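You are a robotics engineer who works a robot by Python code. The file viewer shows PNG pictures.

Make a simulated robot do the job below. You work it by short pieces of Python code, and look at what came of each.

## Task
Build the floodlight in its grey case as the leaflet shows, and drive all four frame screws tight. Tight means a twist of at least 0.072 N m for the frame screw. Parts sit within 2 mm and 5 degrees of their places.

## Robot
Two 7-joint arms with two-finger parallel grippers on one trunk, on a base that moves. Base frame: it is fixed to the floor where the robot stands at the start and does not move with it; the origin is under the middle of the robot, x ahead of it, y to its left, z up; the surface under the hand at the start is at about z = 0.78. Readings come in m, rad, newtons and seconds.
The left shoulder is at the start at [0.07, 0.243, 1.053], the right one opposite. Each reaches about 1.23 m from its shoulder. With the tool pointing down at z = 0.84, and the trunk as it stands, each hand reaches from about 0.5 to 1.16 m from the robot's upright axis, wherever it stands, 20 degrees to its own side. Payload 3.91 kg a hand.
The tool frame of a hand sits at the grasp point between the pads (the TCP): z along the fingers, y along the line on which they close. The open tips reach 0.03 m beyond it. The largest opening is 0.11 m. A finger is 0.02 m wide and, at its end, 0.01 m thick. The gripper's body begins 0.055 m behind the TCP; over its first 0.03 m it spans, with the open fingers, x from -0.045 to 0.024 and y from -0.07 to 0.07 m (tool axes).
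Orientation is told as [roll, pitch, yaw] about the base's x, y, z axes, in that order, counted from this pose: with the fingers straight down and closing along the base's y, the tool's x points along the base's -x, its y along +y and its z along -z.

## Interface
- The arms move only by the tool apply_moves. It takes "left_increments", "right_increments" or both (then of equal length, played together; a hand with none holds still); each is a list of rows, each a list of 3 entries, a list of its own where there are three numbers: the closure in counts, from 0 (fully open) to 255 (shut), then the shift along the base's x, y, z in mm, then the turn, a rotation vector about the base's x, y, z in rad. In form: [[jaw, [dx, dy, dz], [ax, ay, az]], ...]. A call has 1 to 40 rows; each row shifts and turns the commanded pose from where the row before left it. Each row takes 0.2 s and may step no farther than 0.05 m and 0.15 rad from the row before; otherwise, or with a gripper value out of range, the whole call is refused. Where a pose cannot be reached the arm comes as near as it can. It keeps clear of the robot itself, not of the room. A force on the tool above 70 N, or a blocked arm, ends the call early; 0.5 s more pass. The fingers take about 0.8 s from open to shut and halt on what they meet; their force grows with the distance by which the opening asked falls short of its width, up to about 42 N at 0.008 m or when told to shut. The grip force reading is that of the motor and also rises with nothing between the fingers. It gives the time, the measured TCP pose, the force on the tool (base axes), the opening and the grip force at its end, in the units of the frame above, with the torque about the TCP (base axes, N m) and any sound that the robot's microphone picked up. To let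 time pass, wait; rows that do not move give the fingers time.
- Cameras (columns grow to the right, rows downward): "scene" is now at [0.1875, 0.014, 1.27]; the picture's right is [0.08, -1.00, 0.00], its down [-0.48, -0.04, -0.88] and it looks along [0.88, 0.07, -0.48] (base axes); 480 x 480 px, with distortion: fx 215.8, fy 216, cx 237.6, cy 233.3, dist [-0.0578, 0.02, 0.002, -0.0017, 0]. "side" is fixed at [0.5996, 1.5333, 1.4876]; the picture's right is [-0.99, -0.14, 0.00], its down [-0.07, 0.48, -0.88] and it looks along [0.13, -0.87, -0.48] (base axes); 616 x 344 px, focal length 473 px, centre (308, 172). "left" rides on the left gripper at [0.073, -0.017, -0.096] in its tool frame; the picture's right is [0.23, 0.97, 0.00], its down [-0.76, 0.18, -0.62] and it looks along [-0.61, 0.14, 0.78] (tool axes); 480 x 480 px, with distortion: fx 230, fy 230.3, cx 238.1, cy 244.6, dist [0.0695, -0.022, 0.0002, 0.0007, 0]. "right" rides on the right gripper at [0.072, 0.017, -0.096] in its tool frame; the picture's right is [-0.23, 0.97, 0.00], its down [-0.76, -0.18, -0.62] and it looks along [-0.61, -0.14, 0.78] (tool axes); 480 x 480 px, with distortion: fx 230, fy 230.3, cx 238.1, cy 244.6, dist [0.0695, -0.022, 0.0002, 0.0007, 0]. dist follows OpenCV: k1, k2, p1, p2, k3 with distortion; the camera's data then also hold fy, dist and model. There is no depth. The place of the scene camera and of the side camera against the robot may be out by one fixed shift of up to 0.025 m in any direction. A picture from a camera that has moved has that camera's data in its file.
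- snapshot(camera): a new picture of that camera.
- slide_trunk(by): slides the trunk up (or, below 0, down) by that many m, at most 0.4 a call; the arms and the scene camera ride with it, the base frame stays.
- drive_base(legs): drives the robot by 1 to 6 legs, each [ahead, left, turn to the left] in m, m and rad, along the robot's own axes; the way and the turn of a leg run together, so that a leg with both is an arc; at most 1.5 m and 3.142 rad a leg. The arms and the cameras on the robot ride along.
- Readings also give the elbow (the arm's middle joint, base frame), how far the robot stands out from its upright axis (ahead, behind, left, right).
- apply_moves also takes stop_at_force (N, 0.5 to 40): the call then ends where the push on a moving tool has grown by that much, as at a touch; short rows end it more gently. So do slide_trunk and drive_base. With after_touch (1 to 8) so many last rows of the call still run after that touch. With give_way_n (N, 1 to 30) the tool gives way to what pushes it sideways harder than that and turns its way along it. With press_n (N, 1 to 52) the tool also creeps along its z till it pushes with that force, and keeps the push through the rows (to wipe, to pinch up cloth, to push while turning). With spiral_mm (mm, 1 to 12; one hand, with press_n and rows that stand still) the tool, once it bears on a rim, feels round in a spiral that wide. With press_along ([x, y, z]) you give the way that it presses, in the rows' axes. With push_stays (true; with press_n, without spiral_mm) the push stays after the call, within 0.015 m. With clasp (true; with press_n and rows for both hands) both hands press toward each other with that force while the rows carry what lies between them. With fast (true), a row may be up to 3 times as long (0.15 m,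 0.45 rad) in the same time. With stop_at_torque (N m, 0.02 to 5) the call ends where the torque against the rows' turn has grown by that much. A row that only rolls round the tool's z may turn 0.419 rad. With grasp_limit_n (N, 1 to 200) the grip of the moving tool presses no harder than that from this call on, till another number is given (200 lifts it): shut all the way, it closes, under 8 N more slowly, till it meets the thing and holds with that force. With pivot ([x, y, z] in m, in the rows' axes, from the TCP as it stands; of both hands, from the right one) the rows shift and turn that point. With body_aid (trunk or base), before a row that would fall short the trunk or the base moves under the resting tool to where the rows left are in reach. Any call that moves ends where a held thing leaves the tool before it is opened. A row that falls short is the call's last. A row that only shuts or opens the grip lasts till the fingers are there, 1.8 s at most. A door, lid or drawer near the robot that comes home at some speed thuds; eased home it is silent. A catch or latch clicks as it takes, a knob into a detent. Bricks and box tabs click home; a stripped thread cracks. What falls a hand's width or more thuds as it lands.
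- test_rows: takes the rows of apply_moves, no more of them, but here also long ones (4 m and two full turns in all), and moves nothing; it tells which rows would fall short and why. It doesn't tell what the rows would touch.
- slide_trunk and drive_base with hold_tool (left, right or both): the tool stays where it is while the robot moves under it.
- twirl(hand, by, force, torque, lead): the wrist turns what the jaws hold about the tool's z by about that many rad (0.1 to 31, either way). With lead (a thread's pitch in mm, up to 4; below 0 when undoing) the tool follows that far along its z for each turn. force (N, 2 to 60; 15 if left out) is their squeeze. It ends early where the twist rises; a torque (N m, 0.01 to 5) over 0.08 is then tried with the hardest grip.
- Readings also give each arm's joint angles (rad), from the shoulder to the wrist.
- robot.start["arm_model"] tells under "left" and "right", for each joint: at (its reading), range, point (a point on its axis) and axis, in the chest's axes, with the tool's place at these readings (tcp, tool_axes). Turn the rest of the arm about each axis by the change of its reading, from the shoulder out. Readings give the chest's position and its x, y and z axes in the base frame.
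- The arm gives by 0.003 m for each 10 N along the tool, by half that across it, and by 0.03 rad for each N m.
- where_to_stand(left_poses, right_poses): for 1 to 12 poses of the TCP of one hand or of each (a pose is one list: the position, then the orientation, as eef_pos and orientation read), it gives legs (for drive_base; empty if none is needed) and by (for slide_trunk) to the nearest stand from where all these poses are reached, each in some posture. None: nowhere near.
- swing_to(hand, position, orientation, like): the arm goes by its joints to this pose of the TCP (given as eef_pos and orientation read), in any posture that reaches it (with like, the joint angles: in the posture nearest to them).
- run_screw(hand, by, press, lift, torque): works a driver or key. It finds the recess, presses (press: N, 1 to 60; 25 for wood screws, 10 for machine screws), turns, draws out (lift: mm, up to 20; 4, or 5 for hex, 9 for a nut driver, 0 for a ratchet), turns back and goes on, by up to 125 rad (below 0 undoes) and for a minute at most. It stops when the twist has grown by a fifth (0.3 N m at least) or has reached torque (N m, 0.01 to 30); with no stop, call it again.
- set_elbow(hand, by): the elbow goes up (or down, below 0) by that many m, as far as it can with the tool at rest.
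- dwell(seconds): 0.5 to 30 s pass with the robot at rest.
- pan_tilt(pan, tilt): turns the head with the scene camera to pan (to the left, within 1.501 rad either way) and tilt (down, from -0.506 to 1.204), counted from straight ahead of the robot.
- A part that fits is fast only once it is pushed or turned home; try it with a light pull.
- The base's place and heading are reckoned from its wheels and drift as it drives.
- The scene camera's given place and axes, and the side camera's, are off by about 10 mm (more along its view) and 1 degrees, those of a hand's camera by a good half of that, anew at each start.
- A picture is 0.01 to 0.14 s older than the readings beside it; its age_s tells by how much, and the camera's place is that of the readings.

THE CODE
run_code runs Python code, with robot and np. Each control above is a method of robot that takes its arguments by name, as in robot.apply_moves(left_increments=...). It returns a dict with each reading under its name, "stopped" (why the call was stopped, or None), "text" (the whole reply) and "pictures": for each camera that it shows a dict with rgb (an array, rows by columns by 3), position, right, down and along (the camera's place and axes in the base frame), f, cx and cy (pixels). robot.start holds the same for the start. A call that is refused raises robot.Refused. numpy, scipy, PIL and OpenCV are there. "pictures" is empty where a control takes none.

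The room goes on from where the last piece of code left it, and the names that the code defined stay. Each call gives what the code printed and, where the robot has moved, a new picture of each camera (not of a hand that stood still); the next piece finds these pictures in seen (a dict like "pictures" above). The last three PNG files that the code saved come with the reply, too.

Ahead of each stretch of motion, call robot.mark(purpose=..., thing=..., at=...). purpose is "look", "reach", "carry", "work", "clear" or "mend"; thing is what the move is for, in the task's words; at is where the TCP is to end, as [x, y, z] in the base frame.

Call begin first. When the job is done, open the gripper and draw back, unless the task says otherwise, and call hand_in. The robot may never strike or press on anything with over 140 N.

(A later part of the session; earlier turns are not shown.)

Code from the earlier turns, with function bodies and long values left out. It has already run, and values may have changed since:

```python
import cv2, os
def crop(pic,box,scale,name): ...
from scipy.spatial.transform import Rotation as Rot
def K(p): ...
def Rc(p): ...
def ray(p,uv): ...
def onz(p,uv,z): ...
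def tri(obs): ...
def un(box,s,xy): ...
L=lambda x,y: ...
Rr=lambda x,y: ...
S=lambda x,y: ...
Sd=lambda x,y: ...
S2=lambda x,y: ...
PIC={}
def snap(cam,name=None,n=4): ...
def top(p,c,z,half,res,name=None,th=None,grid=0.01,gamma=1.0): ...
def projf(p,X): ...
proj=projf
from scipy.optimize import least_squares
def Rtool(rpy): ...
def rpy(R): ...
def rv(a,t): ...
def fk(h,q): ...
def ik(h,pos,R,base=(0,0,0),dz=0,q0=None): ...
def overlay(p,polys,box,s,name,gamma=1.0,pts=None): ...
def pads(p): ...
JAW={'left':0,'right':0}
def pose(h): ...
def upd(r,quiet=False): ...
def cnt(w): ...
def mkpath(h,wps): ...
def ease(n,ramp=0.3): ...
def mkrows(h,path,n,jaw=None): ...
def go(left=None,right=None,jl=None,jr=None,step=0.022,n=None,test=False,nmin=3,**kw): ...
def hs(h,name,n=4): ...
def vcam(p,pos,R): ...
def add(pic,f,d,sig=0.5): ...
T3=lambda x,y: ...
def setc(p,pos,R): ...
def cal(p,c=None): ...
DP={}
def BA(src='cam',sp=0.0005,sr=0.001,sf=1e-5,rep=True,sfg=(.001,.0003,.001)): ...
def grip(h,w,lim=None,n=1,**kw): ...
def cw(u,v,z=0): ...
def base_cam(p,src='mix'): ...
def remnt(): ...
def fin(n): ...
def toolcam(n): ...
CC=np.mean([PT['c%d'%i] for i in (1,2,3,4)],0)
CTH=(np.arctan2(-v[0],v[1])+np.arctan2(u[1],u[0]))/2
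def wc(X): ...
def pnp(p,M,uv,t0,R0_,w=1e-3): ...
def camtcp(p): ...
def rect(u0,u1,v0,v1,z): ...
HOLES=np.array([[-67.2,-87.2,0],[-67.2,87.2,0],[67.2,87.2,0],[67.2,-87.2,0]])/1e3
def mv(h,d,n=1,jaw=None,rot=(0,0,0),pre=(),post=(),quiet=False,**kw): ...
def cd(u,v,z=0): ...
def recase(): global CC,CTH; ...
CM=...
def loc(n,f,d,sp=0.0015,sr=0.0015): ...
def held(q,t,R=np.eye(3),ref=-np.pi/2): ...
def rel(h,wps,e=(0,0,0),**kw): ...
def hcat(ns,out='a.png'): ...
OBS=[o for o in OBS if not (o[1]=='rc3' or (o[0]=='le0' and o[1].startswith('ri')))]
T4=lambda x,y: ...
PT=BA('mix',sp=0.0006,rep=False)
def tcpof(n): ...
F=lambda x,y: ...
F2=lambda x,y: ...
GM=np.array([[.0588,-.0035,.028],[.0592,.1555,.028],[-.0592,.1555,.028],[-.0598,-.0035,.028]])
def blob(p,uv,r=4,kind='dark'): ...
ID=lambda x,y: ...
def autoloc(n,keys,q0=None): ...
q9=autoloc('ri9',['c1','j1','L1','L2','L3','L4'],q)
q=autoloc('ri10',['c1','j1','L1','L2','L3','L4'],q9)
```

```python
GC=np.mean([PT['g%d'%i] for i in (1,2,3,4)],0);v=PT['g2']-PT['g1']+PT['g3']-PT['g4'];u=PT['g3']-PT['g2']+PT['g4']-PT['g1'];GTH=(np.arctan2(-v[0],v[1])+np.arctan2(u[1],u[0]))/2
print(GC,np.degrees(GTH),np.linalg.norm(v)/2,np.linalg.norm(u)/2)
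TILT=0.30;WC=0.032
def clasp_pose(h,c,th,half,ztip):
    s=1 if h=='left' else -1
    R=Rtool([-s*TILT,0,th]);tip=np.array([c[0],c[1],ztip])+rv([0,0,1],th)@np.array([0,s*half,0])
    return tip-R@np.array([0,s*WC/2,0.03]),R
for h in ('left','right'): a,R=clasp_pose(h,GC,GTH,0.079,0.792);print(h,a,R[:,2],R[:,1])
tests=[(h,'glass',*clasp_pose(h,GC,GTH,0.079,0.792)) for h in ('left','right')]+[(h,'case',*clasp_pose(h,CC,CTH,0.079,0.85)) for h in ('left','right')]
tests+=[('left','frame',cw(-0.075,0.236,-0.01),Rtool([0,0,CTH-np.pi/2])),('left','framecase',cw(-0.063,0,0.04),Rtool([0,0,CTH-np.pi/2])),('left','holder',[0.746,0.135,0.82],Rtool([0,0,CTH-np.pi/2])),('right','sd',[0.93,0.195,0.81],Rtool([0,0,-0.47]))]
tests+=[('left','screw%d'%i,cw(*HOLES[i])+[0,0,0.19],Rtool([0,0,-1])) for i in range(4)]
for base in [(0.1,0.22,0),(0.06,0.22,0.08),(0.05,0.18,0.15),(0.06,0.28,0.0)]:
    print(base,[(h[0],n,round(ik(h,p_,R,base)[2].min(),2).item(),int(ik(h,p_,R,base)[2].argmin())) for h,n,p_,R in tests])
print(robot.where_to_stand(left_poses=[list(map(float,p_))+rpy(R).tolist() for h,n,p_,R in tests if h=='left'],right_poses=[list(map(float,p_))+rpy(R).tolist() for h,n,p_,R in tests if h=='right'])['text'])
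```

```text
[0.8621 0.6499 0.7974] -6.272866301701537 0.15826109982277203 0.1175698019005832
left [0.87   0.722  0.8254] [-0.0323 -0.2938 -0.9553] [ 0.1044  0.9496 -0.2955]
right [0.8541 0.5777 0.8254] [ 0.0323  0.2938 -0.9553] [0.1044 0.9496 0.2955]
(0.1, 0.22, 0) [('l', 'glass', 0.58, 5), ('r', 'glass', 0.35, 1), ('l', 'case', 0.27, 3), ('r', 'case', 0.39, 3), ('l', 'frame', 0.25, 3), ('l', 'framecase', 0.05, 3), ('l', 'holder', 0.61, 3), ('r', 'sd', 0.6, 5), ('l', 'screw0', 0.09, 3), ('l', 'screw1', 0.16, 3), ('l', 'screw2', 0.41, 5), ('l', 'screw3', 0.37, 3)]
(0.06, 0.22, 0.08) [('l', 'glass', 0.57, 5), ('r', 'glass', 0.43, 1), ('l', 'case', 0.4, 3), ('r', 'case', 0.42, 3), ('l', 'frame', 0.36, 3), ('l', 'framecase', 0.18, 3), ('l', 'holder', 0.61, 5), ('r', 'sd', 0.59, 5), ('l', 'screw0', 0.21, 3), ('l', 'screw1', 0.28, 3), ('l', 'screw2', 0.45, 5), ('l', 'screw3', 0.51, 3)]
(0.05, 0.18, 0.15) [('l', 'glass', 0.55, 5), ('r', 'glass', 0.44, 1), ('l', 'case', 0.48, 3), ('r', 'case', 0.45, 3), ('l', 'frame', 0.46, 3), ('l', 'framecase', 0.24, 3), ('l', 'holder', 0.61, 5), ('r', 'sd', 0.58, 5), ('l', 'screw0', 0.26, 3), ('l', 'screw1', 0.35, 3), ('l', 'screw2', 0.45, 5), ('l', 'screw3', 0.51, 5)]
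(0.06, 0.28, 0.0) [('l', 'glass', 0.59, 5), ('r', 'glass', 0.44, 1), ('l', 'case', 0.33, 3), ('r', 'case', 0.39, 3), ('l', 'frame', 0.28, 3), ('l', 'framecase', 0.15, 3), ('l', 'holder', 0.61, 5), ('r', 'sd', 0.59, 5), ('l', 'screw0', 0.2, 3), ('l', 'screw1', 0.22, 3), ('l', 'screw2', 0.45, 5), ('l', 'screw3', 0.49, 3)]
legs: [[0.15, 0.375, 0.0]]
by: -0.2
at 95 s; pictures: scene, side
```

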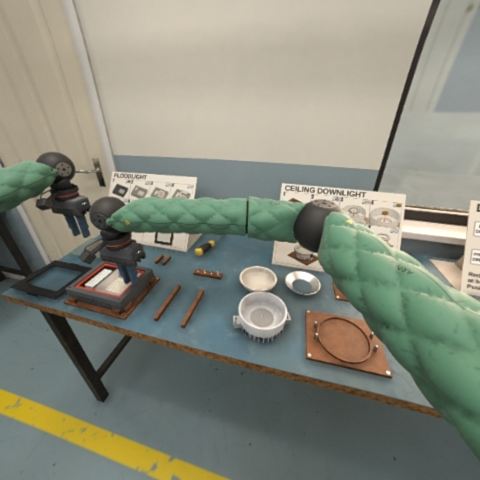

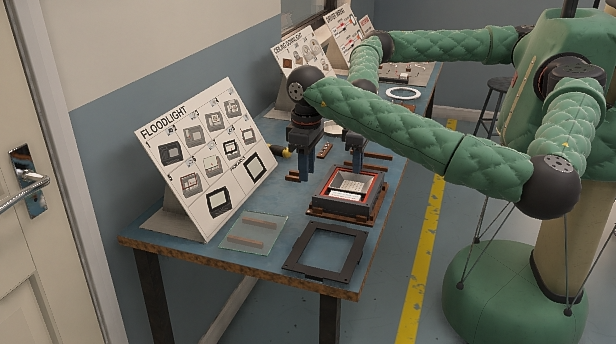

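```python
def seqtest(seq,base=(0,0,0)):
    rows={}
    for h in seq:
        p0,Ra=pose(h);out=[]
        for p_,R in seq[h]:
            Rz=rv([0,0,1],-base[2]);p1=Rz@(np.array(p_)-[base[0],base[1],0]);R1=Rz@(Rtool(R) if np.shape(R)==(3,) else R)
            out.append([JAW[h],((p1-p0)*1e3).tolist(),Rot.from_matrix(R1@Ra.T).as_rotvec().tolist()]);p0,Ra=p1,R1
        rows[h+'_increments']=out
    try: return robot.test_rows(**rows)['text']
    except robot.Refused as e: return 'REFUSED '+str(e)
seq={h:[clasp_pose(h,GC,GTH,0.09,0.86),clasp_pose(h,GC,GTH,0.075,0.79),clasp_pose(h,GC,GTH,0.075,0.86),clasp_pose(h,CC,CTH,0.075,0.86),clasp_pose(h,CC,CTH,0.075,0.83)] for h in ('left','right')}
for base in [(0.06,0.22,0.08),(0.05,0.18,0.15),(0.06,0.28,0.0),(0.06,0.30,0.1)]:
    print(base,seqtest(seq,base))
```

```text
(0.06, 0.22, 0.08) every row is in reach
(0.05, 0.18, 0.15) every row is in reach
(0.06, 0.28, 0.0) every row is in reach
(0.06, 0.3, 0.1) every row is in reach
at 95 s; pictures: scene, side
```

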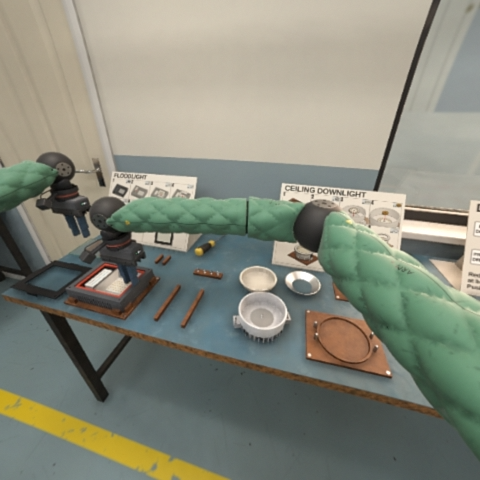

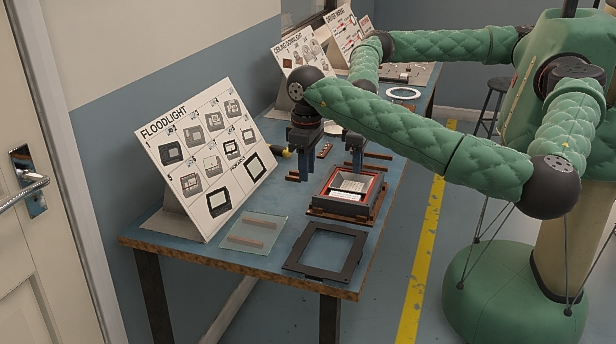

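```python
robot.mark(purpose="clear",thing="gasket",at=cw(0.02,-0.04,0.11).tolist())
go(right=[(cw(0,-0.074,0.06),None),(cw(0.02,-0.04,0.11),[0.08,0,CTH])],jr=cnt(WC))
hs('right','ri13');hs('left','le34')
robot.mark(purpose="reach",thing="glass",at=clasp_pose('right',GC,GTH,0.079,0.792)[0].tolist())
r=upd(robot.drive_base(legs=[[0.066,0.218,0.06]],hold_tool='both'));print(r['text'])
EPOCH=1
hs('right','ri14');hs('left','le35')
overlay(fin('ri14'),[],(0,0,480,330),3,'a.png',0.8,pts=[cw(*h) for h in HOLES]);overlay(fin('le35'),[],(0,0,480,330),3,'b.png',0.8,pts=[cw(*HOLES[2])]+[PT[k] for k in 'f3 f4 g1 g2 g3 g4'.split()])
overlay(fin('ri13'),[],(0,0,480,330),3,'c.png',0.8,pts=[cw(*h) for h in HOLES])
```

```text
time: 96.0 | left_eef_pos: [0.7468, 0.5827, 0.9496] | left_orientation: [-0.003, -0.005, -0.19] | left_ft_force: [-0.3, -0.2, 0.1] | left_ft_torque: [-0.02, 0.02, 0.0] | left_width: 0.0317 | left_grasp_force: 0.0 | right_eef_pos: [0.6641, 0.4066, 0.9398] | right_orientation: [0.072, 0.0, -0.189] | right_ft_force: [-0.2, -0.3, 0.2] | right_ft_torque: [-0.02, 0.03, 0.01] | right_width: 0.0318 | right_grasp_force: 0.1
time: 101.3 | left_eef_pos: [0.7492, 0.5768, 0.9507] | left_orientation: [-0.003, 0.001, -0.196] | left_ft_force: [-0.8, 0.2, -0.3] | left_ft_torque: [0.01, -0.02, 0.01] | left_width: 0.0317 | left_grasp_force: 0.0 | right_eef_pos: [0.6658, 0.3998, 0.9405] | right_orientation: [0.077, 0.002, -0.187] | right_ft_force: [0.3, -0.2, -0.3] | right_ft_torque: [0.0, -0.01, 0.02] | right_width: 0.0318 | right_grasp_force: 0.1
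time: 101.3
left_eef_pos: [0.7492, 0.5768, 0.9507]
left_orientation: [-0.003, 0.001, -0.196]
left_ft_force: [-0.8, 0.2, -0.3]
left_ft_torque: [0.01, -0.02, 0.01]
left_width: 0.0317
left_grasp_force: 0.0
left_joint angles: [1.443, 1.023, -1.215, 1.965, 1.597, -1.817, 0.684]
left_elbow: [0.4021, 0.9208, 1.0237]
right_eef_pos: [0.6658, 0.3998, 0.9405]
right_orientation: [0.077, 0.002, -0.187]
right_ft_force: [0.3, -0.2, -0.3]
right_ft_torque: [0.0, -0.01, 0.02]
right_width: 0.0318
right_grasp_force: 0.1
right_joint angles: [1.625, 0.297, -1.457, 1.927, -1.51, 1.597, -1.264]
right_elbow: [0.6759, -0.114, 1.0813]
trunk travel left (down, up): [-0.494, 0.446]
robot x, y, heading: [0.0621, 0.2177, 0.053]
stands out: [0.77, 0.27, 0.781, 0.433]
chest position: [0.0692, 0.2209, 1.0489]
chest axes: [[0.9985, 0.0545, -0.0097], [-0.0545, 0.9985, -0.0028], [0.0095, 0.0033, 0.9999]]
head pan, tilt: [0.075, 0.489]
at 101 s; pictures: scene, right, left, side, a.png, b.png, c.png
```

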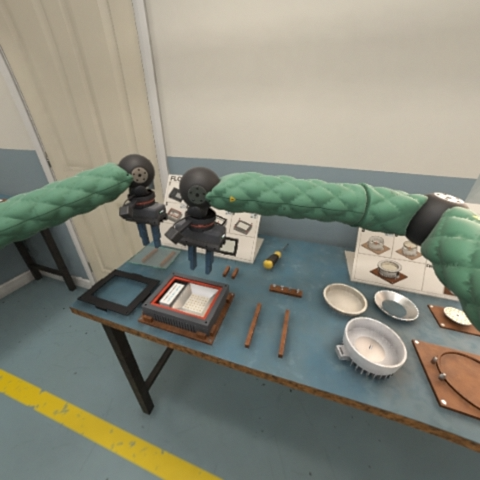

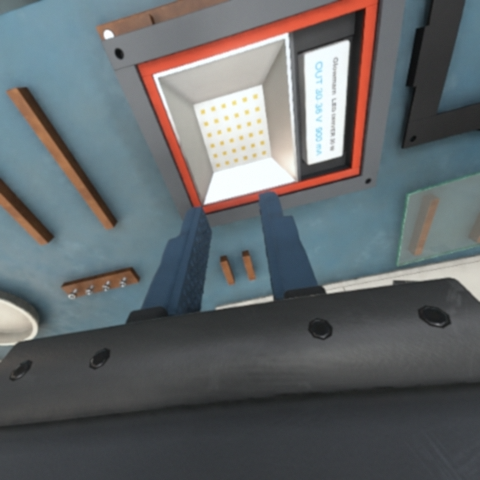

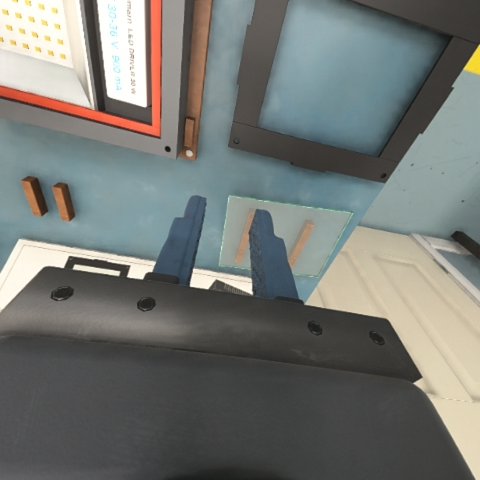

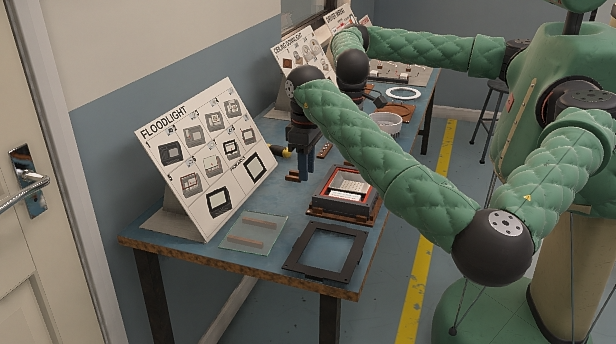

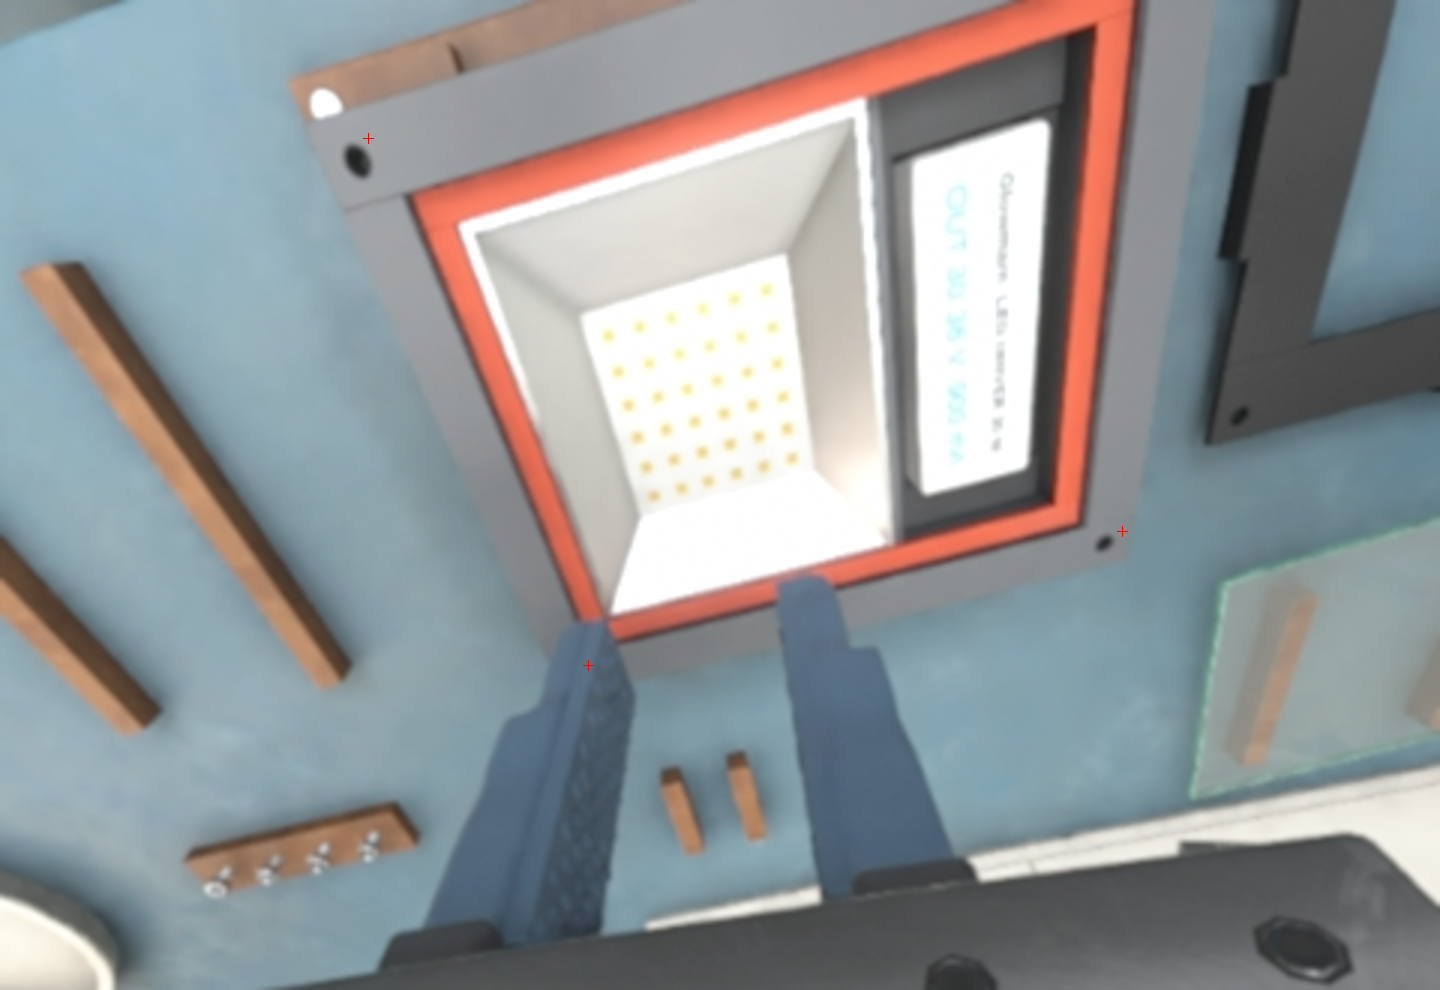

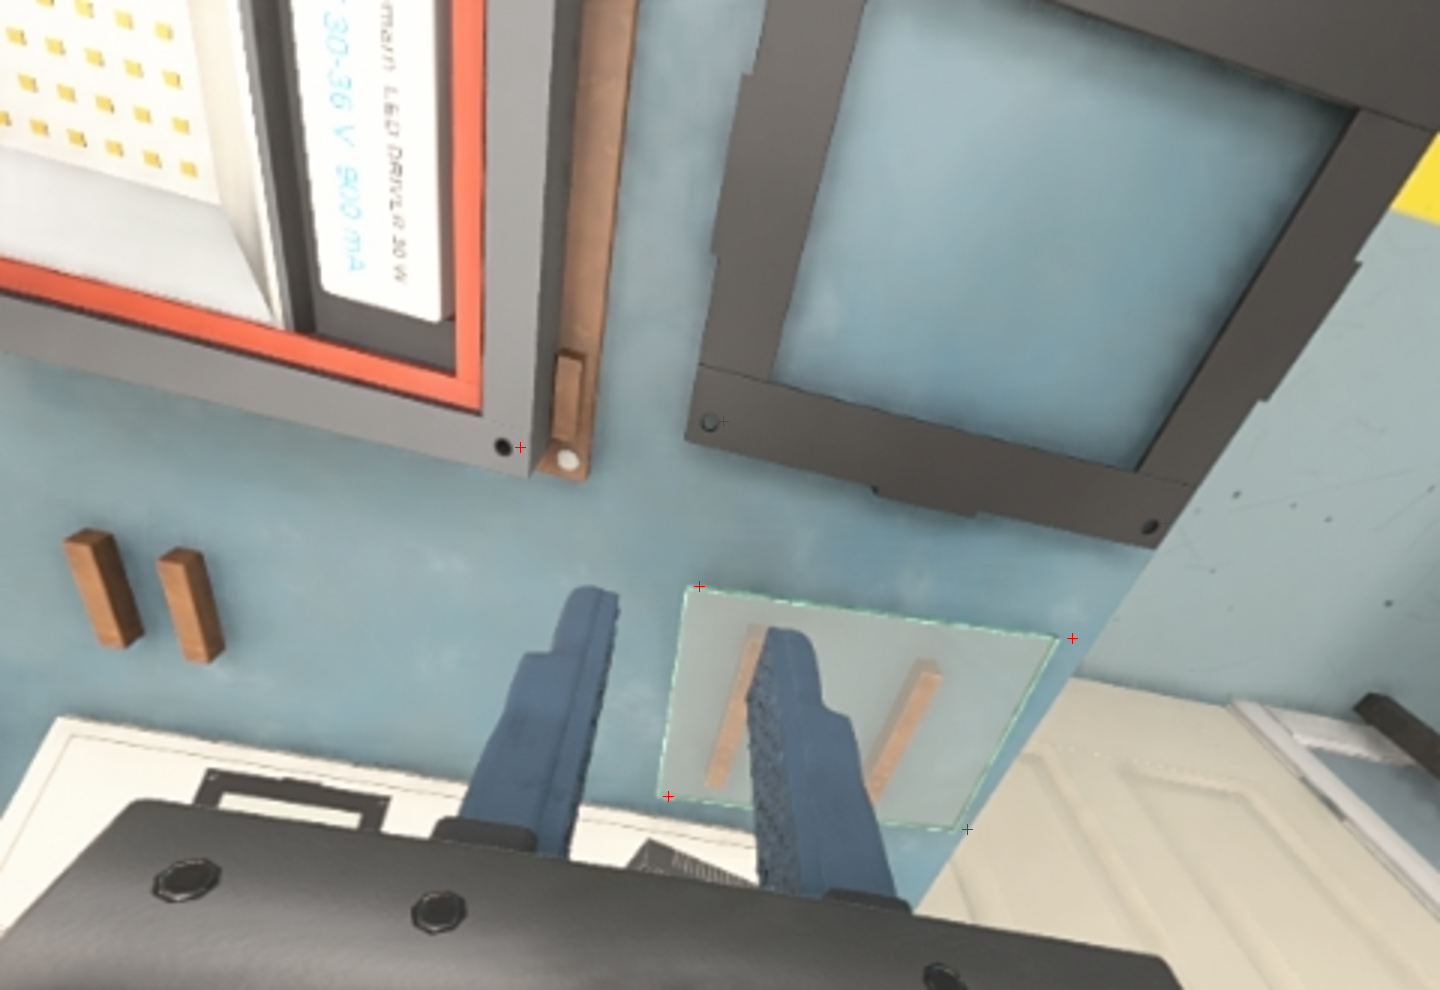

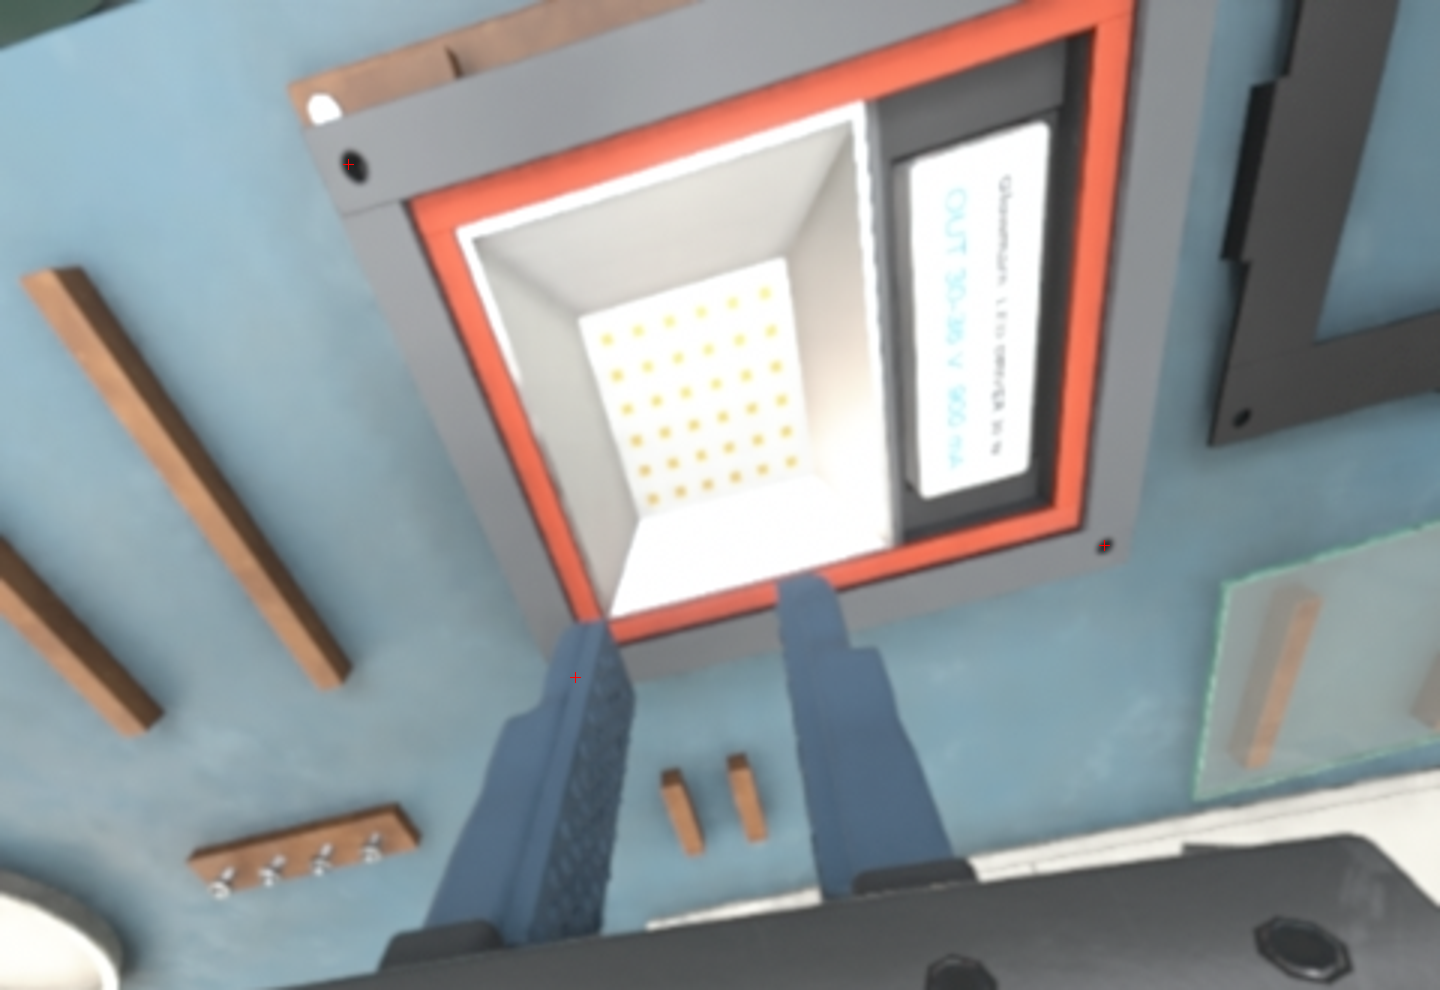

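```python
add('ri13',T3,dict(c1=(354,166),c3=(1105,546),f4=(1242,417),g1=(1226,584),g4=(1196,801),rc1=(401,200),L1=(607,339),L2=(766,292),L3=(791,462),L4=(653,498),lbr=(648,923),s1=(220,888),s2=(271,877),s3=(321,866),s4=(371,855)))
add('ri6',T3,dict(L1=(805,434),L2=(1014,377),L3=(1009,569),L4=(830,609)))
add('le25',T3,dict(c1=(363,175),c2=(1358,456),c4=(403,807),L1=(609,489),L2=(799,535),L3=(749,689),L4=(586,656)))
PT=BA('mix',sp=0.0006,rep=False);recase()
add('ri14',T3,dict(c1=(357,161),c3=(1104,543),f4=(1240,415),g1=(1224,582),g4=(1191,798),rc1=(404,195),L1=(608,336),L2=(767,290),L3=(792,459),L4=(654,496),lbr=(645,922),s1=(216,889),s2=(267,878),s3=(318,866),s4=(368,854)))
add('le35',T3,dict(c3=(503,447),j3=(568,460),f4=(709,422),f3=(1150,526),g1=(688,586),g2=(1059,639),g3=(956,830),g4=(657,796),lbr=(59,716),fbr=(208,769),fbl=(391,796)))
def drift():
    global PT
    ob=[o for o in OBS if PIC[o[0]].get('epoch',0)==EPOCH and o[1] in PT];cams={o[0]:cal(base_cam(PIC[o[0]])) for o in ob}
    T=lambda x,X:(np.array(X)-CC)@rv([0,0,1],x[2]).T+CC+[x[0],x[1],0]
    s=least_squares(lambda x:np.concatenate([proj(cams[o[0]],T(x,PT[o[1]]))[0]-o[2] for o in ob]),np.zeros(3),x_scale=1e-3);x=s.x;print('drift',x*1e3,np.sqrt((s.fun**2).mean()))
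    Rz=rv([0,0,1],x[2])
    for n,p in PIC.items():
        if p.get('epoch',0)<EPOCH:
            for k in ('position','tcp'):
                if k in p: p[k]=T(x,p[k])
            for k in ('right','down','along','R'):
                if k in p: p[k]=Rz@np.array(p[k])
    PT={k:T(x,v) for k,v in PT.items()};recase()
drift();PT=BA('mix',sp=0.0006,rep=False);recase();print(DP['ri14']*1e3,DP['le35']*1e3)
def reglass():
    global GC,GTH
    GC=np.mean([PT['g%d'%i] for i in (1,2,3,4)],0);v=PT['g2']-PT['g1']+PT['g3']-PT['g4'];u=PT['g3']-PT['g2']+PT['g4']-PT['g1'];GTH=(np.arctan2(-v[0],v[1])+np.arctan2(u[1],u[0]))/2
    print(GC,np.degrees(GTH),np.linalg.norm(v)/2,np.linalg.norm(u)/2)
reglass()
lw=[clasp_pose('left',GC-cd(.02,0),GTH,0.10,0.86),clasp_pose('left',GC,GTH,0.087,0.815)];rw=[clasp_pose('right',GC-cd(.04,0.02),GTH,0.10,0.875),clasp_pose('right',GC,GTH,0.087,0.815)]
go(left=lw,right=rw,test=True)
```

```text
mix 0.0006 cost 270.26139666615927 [ 0.0062  0.0009 -0.012   0.0037  0.0044 -0.0051] [0.0028 0.0011 0.0053 0.0062 0.0024 0.0024] fg,df [-0.0005  0.0008 -0.001  -0.      0.     -0.    ] 
 sd [0.0002 0.0005 0.0007 0.001  0.0008 0.0008 0.0003 0.0006 0.0007 0.0015 0.0015 0.0011] [0.0001 0.0002 0.0009 0.     0.     0.    ]
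[0.6519 0.4487 0.8307] -10.751468251859757
drift [ 1.1327 -5.277  -0.5862] 0.5537698268239102
[0.653  0.4434 0.8307] -10.785054775167433
mix 0.0006 cost 290.1162739289197 [ 0.0062  0.001  -0.0119  0.004   0.0046 -0.0053] [0.0027 0.0011 0.0053 0.006  0.0028 0.0021] fg,df [-0.0005  0.0008 -0.0011 -0.      0.     -0.    ] 
 sd [0.0002 0.0005 0.0007 0.001  0.0008 0.0007 0.0003 0.0006 0.0007 0.0014 0.0014 0.001 ] [0.0001 0.0002 0.0009 0.     0.     0.    ]
[0.653  0.4434 0.8308] -10.769160548559901
[-0.5926 -0.2579 -0.0116  0.1622  1.3673 -0.0999] [-0.1132  0.5136  0.3684 -0.5779  0.5835 -0.6965]
[0.8633 0.6445 0.7973] -6.362135262574366 0.1583618093509156 0.1175558340534941
13 [(np.float64(35.7), np.float64(0.042)), (np.float64(32.6), np.float64(0.036))] every row is in reach
at 101 s; pictures: scene, side
```

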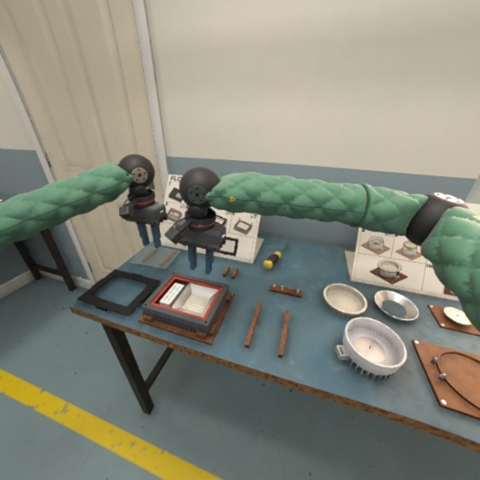

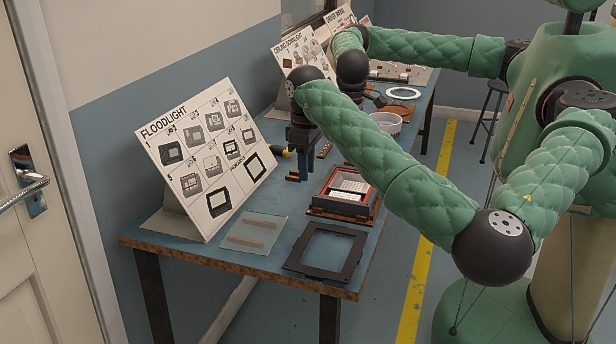

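```python
go(left=lw,right=rw,n=15)
hs('right','ri15');hs('left','le36')
GP=np.array([PT[k] for k in 'g1 g2 g3 g4 g1'.split()])
overlay(fin('ri15'),[],(0,0,480,330),3,'a.png',1,pts=GP);overlay(fin('le36'),[],(0,0,480,330),3,'b.png',1,pts=GP)
```

```text
time: 105.3 | left_eef_pos: [0.8711, 0.7231, 0.8482] | left_orientation: [-0.303, 0.001, -0.113] | left_ft_force: [-0.1, 0.2, 0.6] | left_ft_torque: [0.03, -0.01, 0.02] | left_width: 0.0317 | left_grasp_force: 0.0 | right_eef_pos: [0.853, 0.5675, 0.8479] | right_orientation: [0.298, 0.0, -0.11] | right_ft_force: [0.2, 0.3, 0.8] | right_ft_torque: [-0.02, -0.02, -0.02] | right_width: 0.0318 | right_grasp_force: 0.1
at 105 s; pictures: scene, right, left, side, a.png, b.png
```

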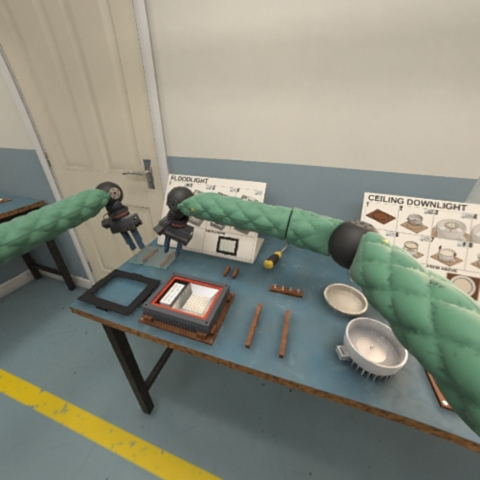

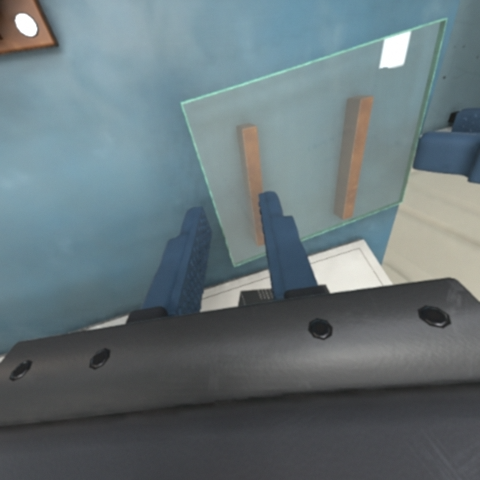

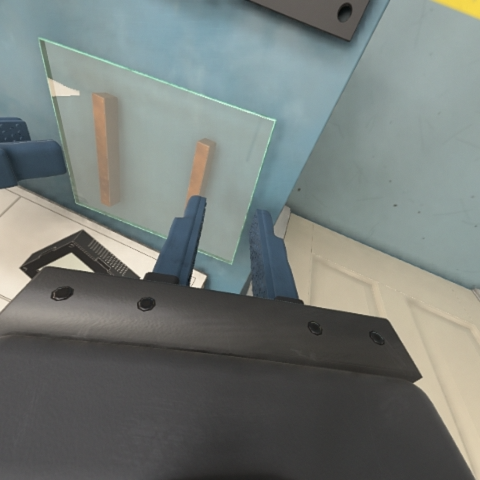

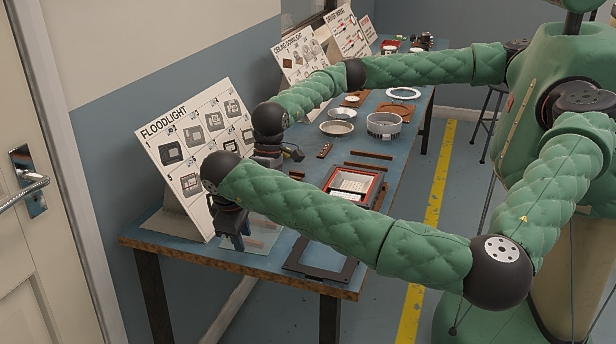

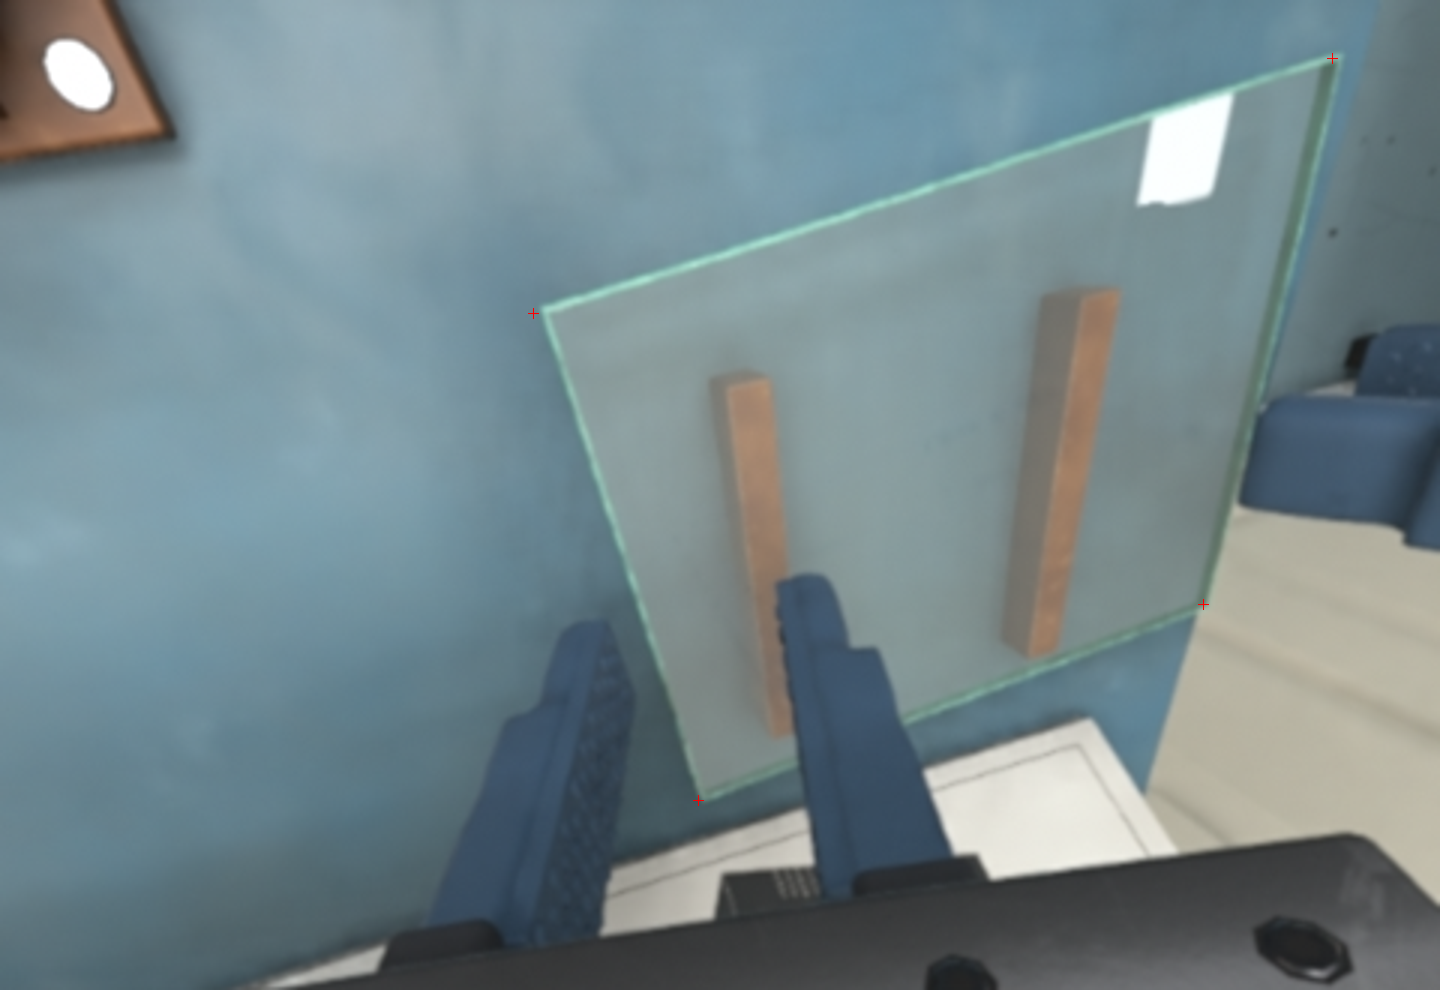

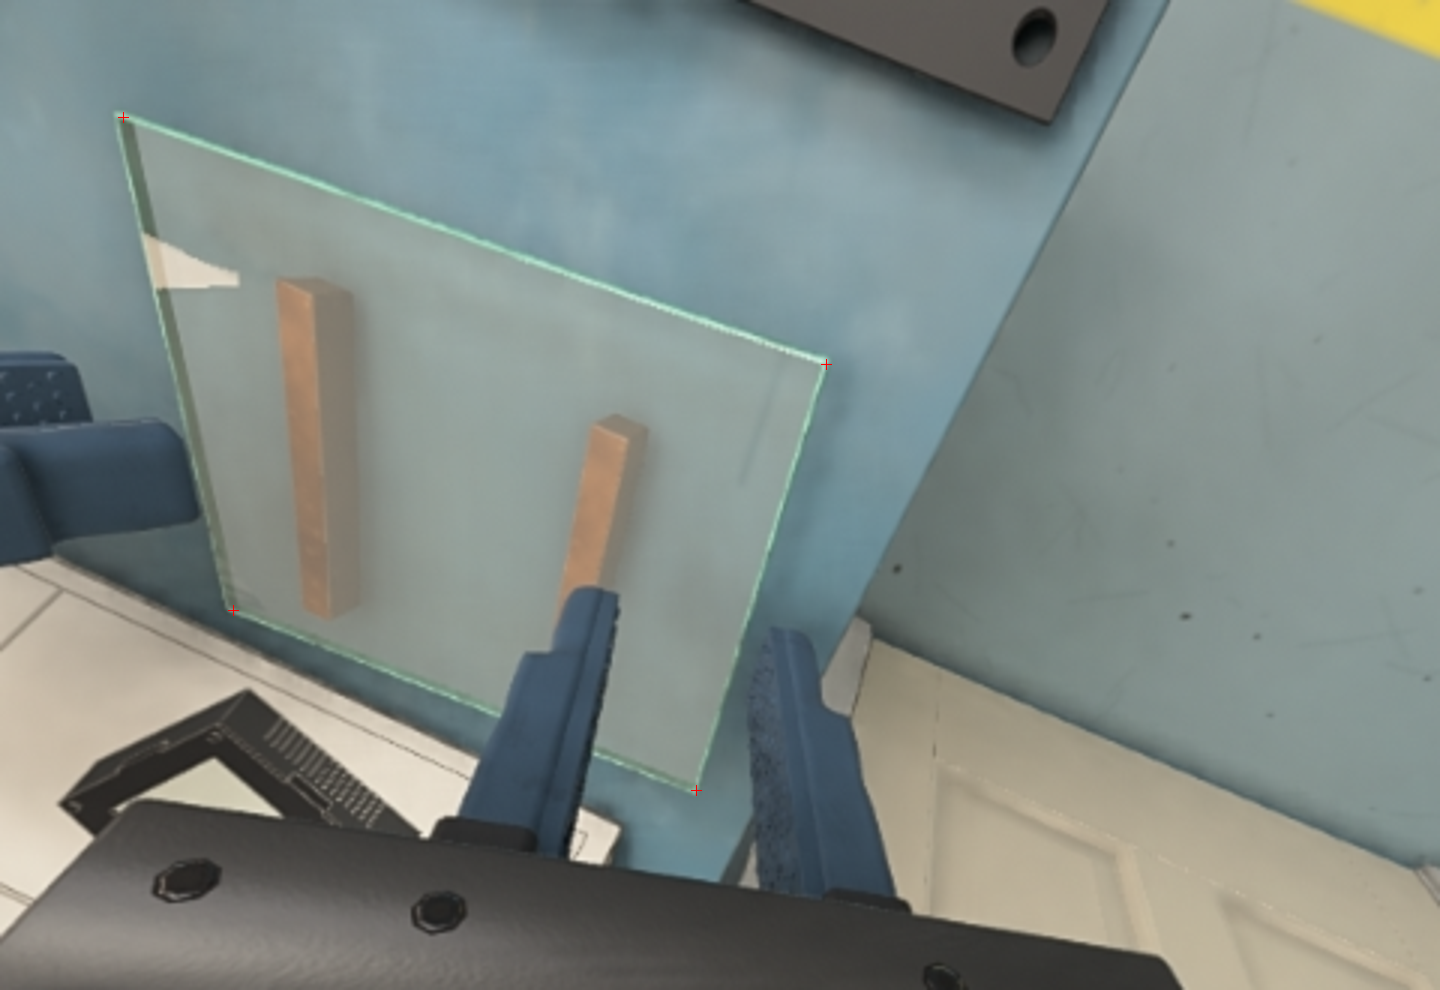

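```python
add('ri15',T3,dict(g1=(545,310),g2=(1340,56),g3=(1206,607),g4=(703,798),j3=(79,75),ra1=(727,390),ra2=(770,381),rb1=(1082,293),rb2=(1121,289)))
add('le36',T3,dict(g1=(118,114),g2=(826,362),g3=(697,791),g4=(228,610),f3=(1035,37),ra1=(277,280),ra2=(312,292),rb1=(592,425),rb2=(631,437)))
PT=BA('mix',sp=0.0006,rep=False);recase();reglass();print(DP['ri15']*1e3,DP['le36']*1e3)
for k in 'g1 g2 g3 g4 ra1 ra2 rb1 rb2'.split(): print(k,PT[k])
for t in (0.002,0.003,0.004): print(t,(proj(fin('le36'),0.85*PT['g1']+0.15*PT['g4']-[0,0,t])+.5)*3,(proj(fin('le36'),0.85*PT['g1']+0.15*PT['g4'])+.5)*3)
crop(PIC['le36'],(30,30,90,110),10,'a.png')
```

```text
mix 0.0006 cost 326.75482686447333 [ 0.0062  0.0013 -0.0125  0.0038  0.0049 -0.0053] [0.0024 0.0014 0.0048 0.0057 0.0045 0.0019] fg,df [-0.0005  0.0008 -0.0015  0.      0.      0.    ] 
 sd [0.0002 0.0005 0.0007 0.0009 0.0007 0.0007 0.0002 0.0006 0.0007 0.0013 0.0013 0.0009] [0.0001 0.0002 0.0008 0.     0.     0.    ]
[0.6529 0.4434 0.8313] -10.746666245533975
[0.8632 0.6448 0.798 ] -6.399267815547212 0.15844867035483612 0.1177495378680087
[-1.1701  0.3667 -0.1101 -0.1238  0.6415 -1.0669] [ 0.1148 -0.0971  0.8111 -0.31    0.7568 -0.0034]
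g1 [0.7957 0.5727 0.7974]
g2 [0.8137 0.7301 0.7984]
g3 [0.9303 0.717  0.7981]
g4 [0.9132 0.5594 0.798 ]
ra1 [0.8205 0.6005 0.7939]
ra2 [0.822  0.6094 0.7942]
rb1 [0.8345 0.6793 0.7944]
rb2 [0.8366 0.6886 0.7939]
0.002 [[148.8003 217.1146]] [[140.5341 216.6885]]
0.003 [[152.8738 217.3263]] [[140.5341 216.6885]]
0.004 [[156.9084 217.5369]] [[140.5341 216.6885]]
at 105 s; pictures: a.png
```

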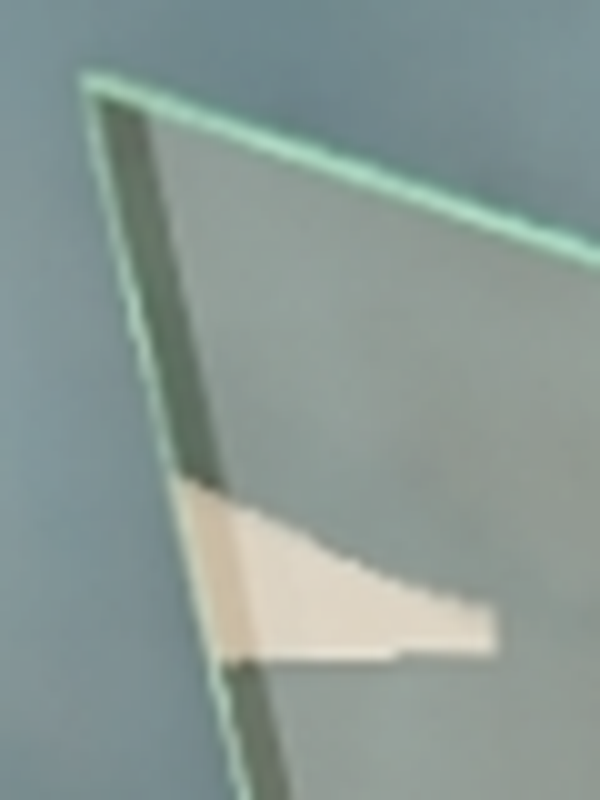

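```python
def corr(h,n,tgt):
    q=tcpof(n) if isinstance(n,str) else n;p0,Ra=pose(h)
    return (p0+tgt[0]-q['tcp'],tgt[1]@q['R'].T@Ra)
go(left=[corr('left','le36',clasp_pose('left',GC,GTH,0.0825,0.7946))],right=[corr('right','ri15',clasp_pose('right',GC,GTH,0.0825,0.7946))],n=5)
hs('right','ri16');hs('left','le37')
def ridgefit(n,Xc,th,hu=0.0589,hv=0.0792,free=(1,1,1,1,1,1),q=None,sr=0.003,show=None,Rg=None):
    # fit glass top rectangle (green lines) in picture n; returns centre, R in the frame of camera q
    q=fin(n) if q is None else q;im=PIC[n]['rgbf'];g=(im[...,1]-0.5*(im[...,0]+im[...,2]))+0.25*im[...,1]
    R0_=rv([0,0,1],th) if Rg is None else Rg;t=np.linspace(-.94,.94,40)
    M=np.concatenate([np.c_[t*hu,t*0+s*hv,t*0] for s in (1,-1)]+[np.c_[t*0+s*hu,t*hv,t*0] for s in (1,-1)]);D=np.repeat([[1,0,0],[1,0,0],[0,1,0],[0,1,0]],40,0)*1e-3
    x=np.zeros(6);W=lambda x,M:M@(Rot.from_rotvec(x[3:]).as_matrix()@R0_).T+Xc+x[:3]
    for rng in (7,3,2):
        uv=proj(q,W(x,M));tg=proj(q,W(x,M+D))-uv;tg/=np.linalg.norm(tg,axis=1)[:,None];nr=np.c_[-tg[:,1],tg[:,0]]
        o=np.arange(-rng-2,rng+2.01,0.125)
        pr=np.mean([cv2.remap(g,(uv[:,0,None]+a*tg[:,0,None]+o*nr[:,0,None]).astype(np.float32),(uv[:,1,None]+a*tg[:,1,None]+o*nr[:,1,None]).astype(np.float32),cv2.INTER_CUBIC) for a in (-2,-1,0,1,2)],0)
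        rs=pr[:,16:-16]-np.maximum(pr[:,:-32],pr[:,32:]);k=rs.argmax(1);ok=(rs.max(1)>5)&(uv[:,0]>4)&(uv[:,0]<476)&(uv[:,1]>4)&(uv[:,1]<300);off=o[16:-16][k]
        tgt=uv+nr*off[:,None]
        s=least_squares(lambda x:np.r_[((proj(q,W(x,M))-tgt)*nr).sum(1)[ok]/0.3,x[3:]/sr],x,loss='cauchy',f_scale=2,x_scale=1e-3);x=s.x
    print(n,'edges',ok.reshape(4,40).sum(1),'med res',np.median(abs(s.fun[:-3])).round(2)*.3)
    if show: overlay(q,[W(x,np.array([[hu,hv,0],[hu,-hv,0],[-hu,-hv,0],[-hu,hv,0],[hu,hv,0]]))],(0,0,480,330),3,show)
    return Xc+x[:3],Rot.from_rotvec(x[3:]).as_matrix()@R0_
def nomq(n):
    q=cal(base_cam(PIC[n]));q['tcp'],q['R']=camtcp(base_cam(PIC[n]));return q
def padrel(n,Xc,th):
    q=nomq(n);c,R=ridgefit(n,Xc,th,q=q);s=1 if q['cam']=='left' else -1
    print('  pad edge in glass frame',((q['tcp']+q['R']@np.array([0,s*q['w']/2,0.03])-c)@R*1e3).round(2),'glass',c,Rot.from_matrix(R).as_euler('xyz'),'hand',rpy(R.T@q['R']));return c,R
padrel('le37',GC,GTH);padrel('ri16',GC,GTH)
```

```text
time: 106.8 | left_eef_pos: [0.8721, 0.7207, 0.8295] | left_orientation: [-0.303, 0.001, -0.113] | left_ft_force: [-0.2, -0.8, -1.0] | left_ft_torque: [0.04, 0.0, 0.02] | left_width: 0.0317 | left_grasp_force: 0.0 | right_eef_pos: [0.8556, 0.5718, 0.8268] | right_orientation: [0.305, 0.005, -0.118] | right_ft_force: [-0.3, 0.8, 0.0] | right_ft_torque: [0.03, -0.01, 0.02] | right_width: 0.0318 | right_grasp_force: 0.0
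le37 edges [39 23 29 40] med res 0.12299999999999998
  pad edge in glass frame [-0.41 82.17 -2.01] glass [0.8628 0.6447 0.7982] [ 0.0024  0.0007 -0.1144] hand [-0.3049 -0.0002  0.0012]
ri16 edges [18 35 26 40] med res 0.12299999999999998
  pad edge in glass frame [  0.81 -81.52  -3.28] glass [0.8641 0.6461 0.7969] [ 0.0005 -0.001  -0.1142] hand [ 0.3041  0.005  -0.0031]
at 107 s; pictures: scene, right, left, side
```

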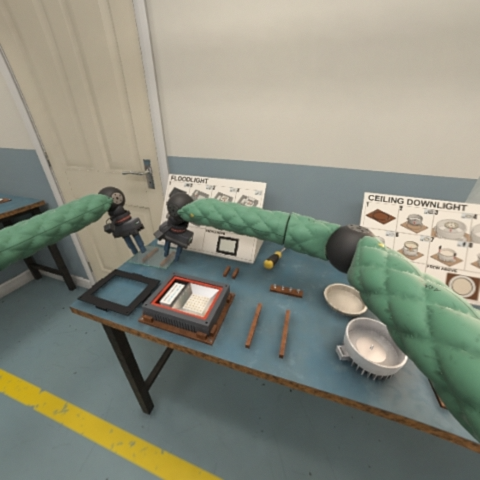

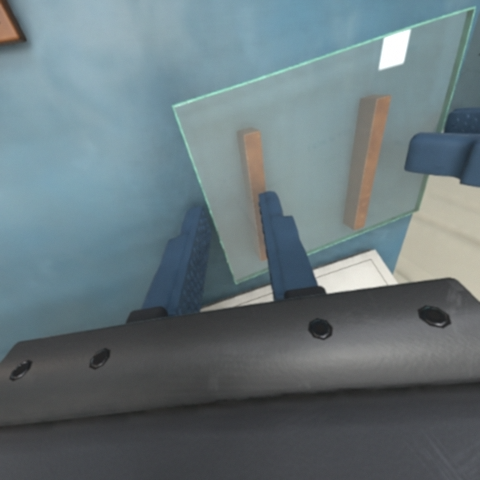

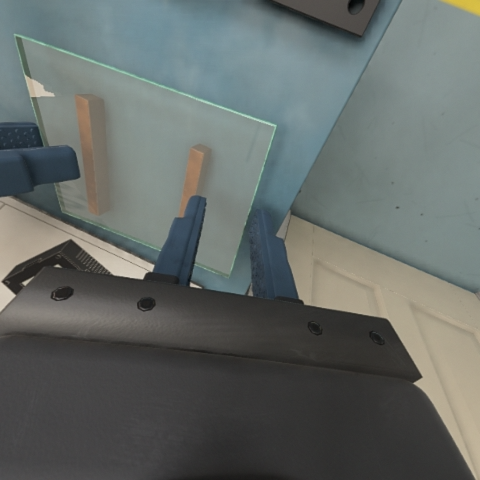

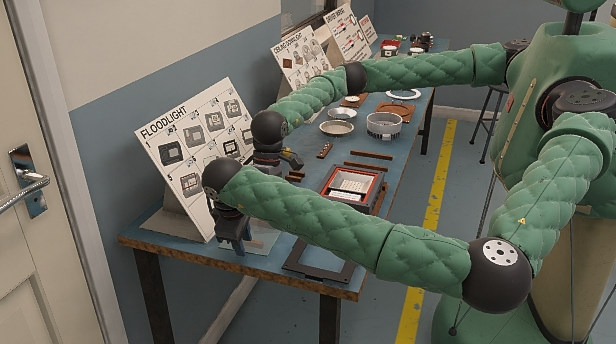

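```python
gd=lambda u,v,z=0: rv([0,0,1],GTH)@np.array([u,v,z],float)
def both(dl,dr,**kw):
    return upd(robot.apply_moves(left_increments=[[JAW['left'],list(map(float,d)),[0,0,0]] for d in dl],right_increments=[[JAW['right'],list(map(float,d)),[0,0,0]] for d in dr],**kw))
Z=np.zeros(3)
r=both([gd(0.2,-0.7,-2.3)]+[gd(0,-1.25)]*4+[Z]*3,[gd(-0.4,0,-1.2)]+[gd(0,1.25)]*4+[Z]*3,grasp_limit_n=200)
hs('right','ri17');hs('left','le38')
padrel('le38',GC,GTH);padrel('ri17',GC,GTH);
```

```text
time: 108.6 | left_eef_pos: [0.8722, 0.7166, 0.8267] | left_orientation: [-0.297, 0.0, -0.111] | left_ft_force: [1.6, 5.9, 0.1] | left_mean force: [0.52, 4.71, -0.2] | left_ft_torque: [0.2, 0.0, -0.04] | left_width: 0.0323 | left_grasp_force: 2.8 | right_eef_pos: [0.8556, 0.5731, 0.8265] | right_orientation: [0.3, -0.003, -0.117] | right_ft_force: [-0.5, -5.6, 0.0] | right_mean force: [-0.45, -5.19, 0.93] | right_ft_torque: [-0.2, 0.02, 0.01] | right_width: 0.0325 | right_grasp_force: 2.8
le38 edges [39 23 29 40] med res 0.126
  pad edge in glass frame [ 0.62 79.24 -4.97] glass [0.863  0.6449 0.7979] [ 0.0038  0.0005 -0.1111] hand [-0.3003 -0.0006  0.0002]
ri17 edges [17 37 25 40] med res 0.126
  pad edge in glass frame [  0.8  -79.13  -4.38] glass [0.8635 0.6456 0.7974] [ 0.0022  0.0007 -0.1121] hand [ 0.2971 -0.0035 -0.0045]
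at 109 s; pictures: scene, left, side
```

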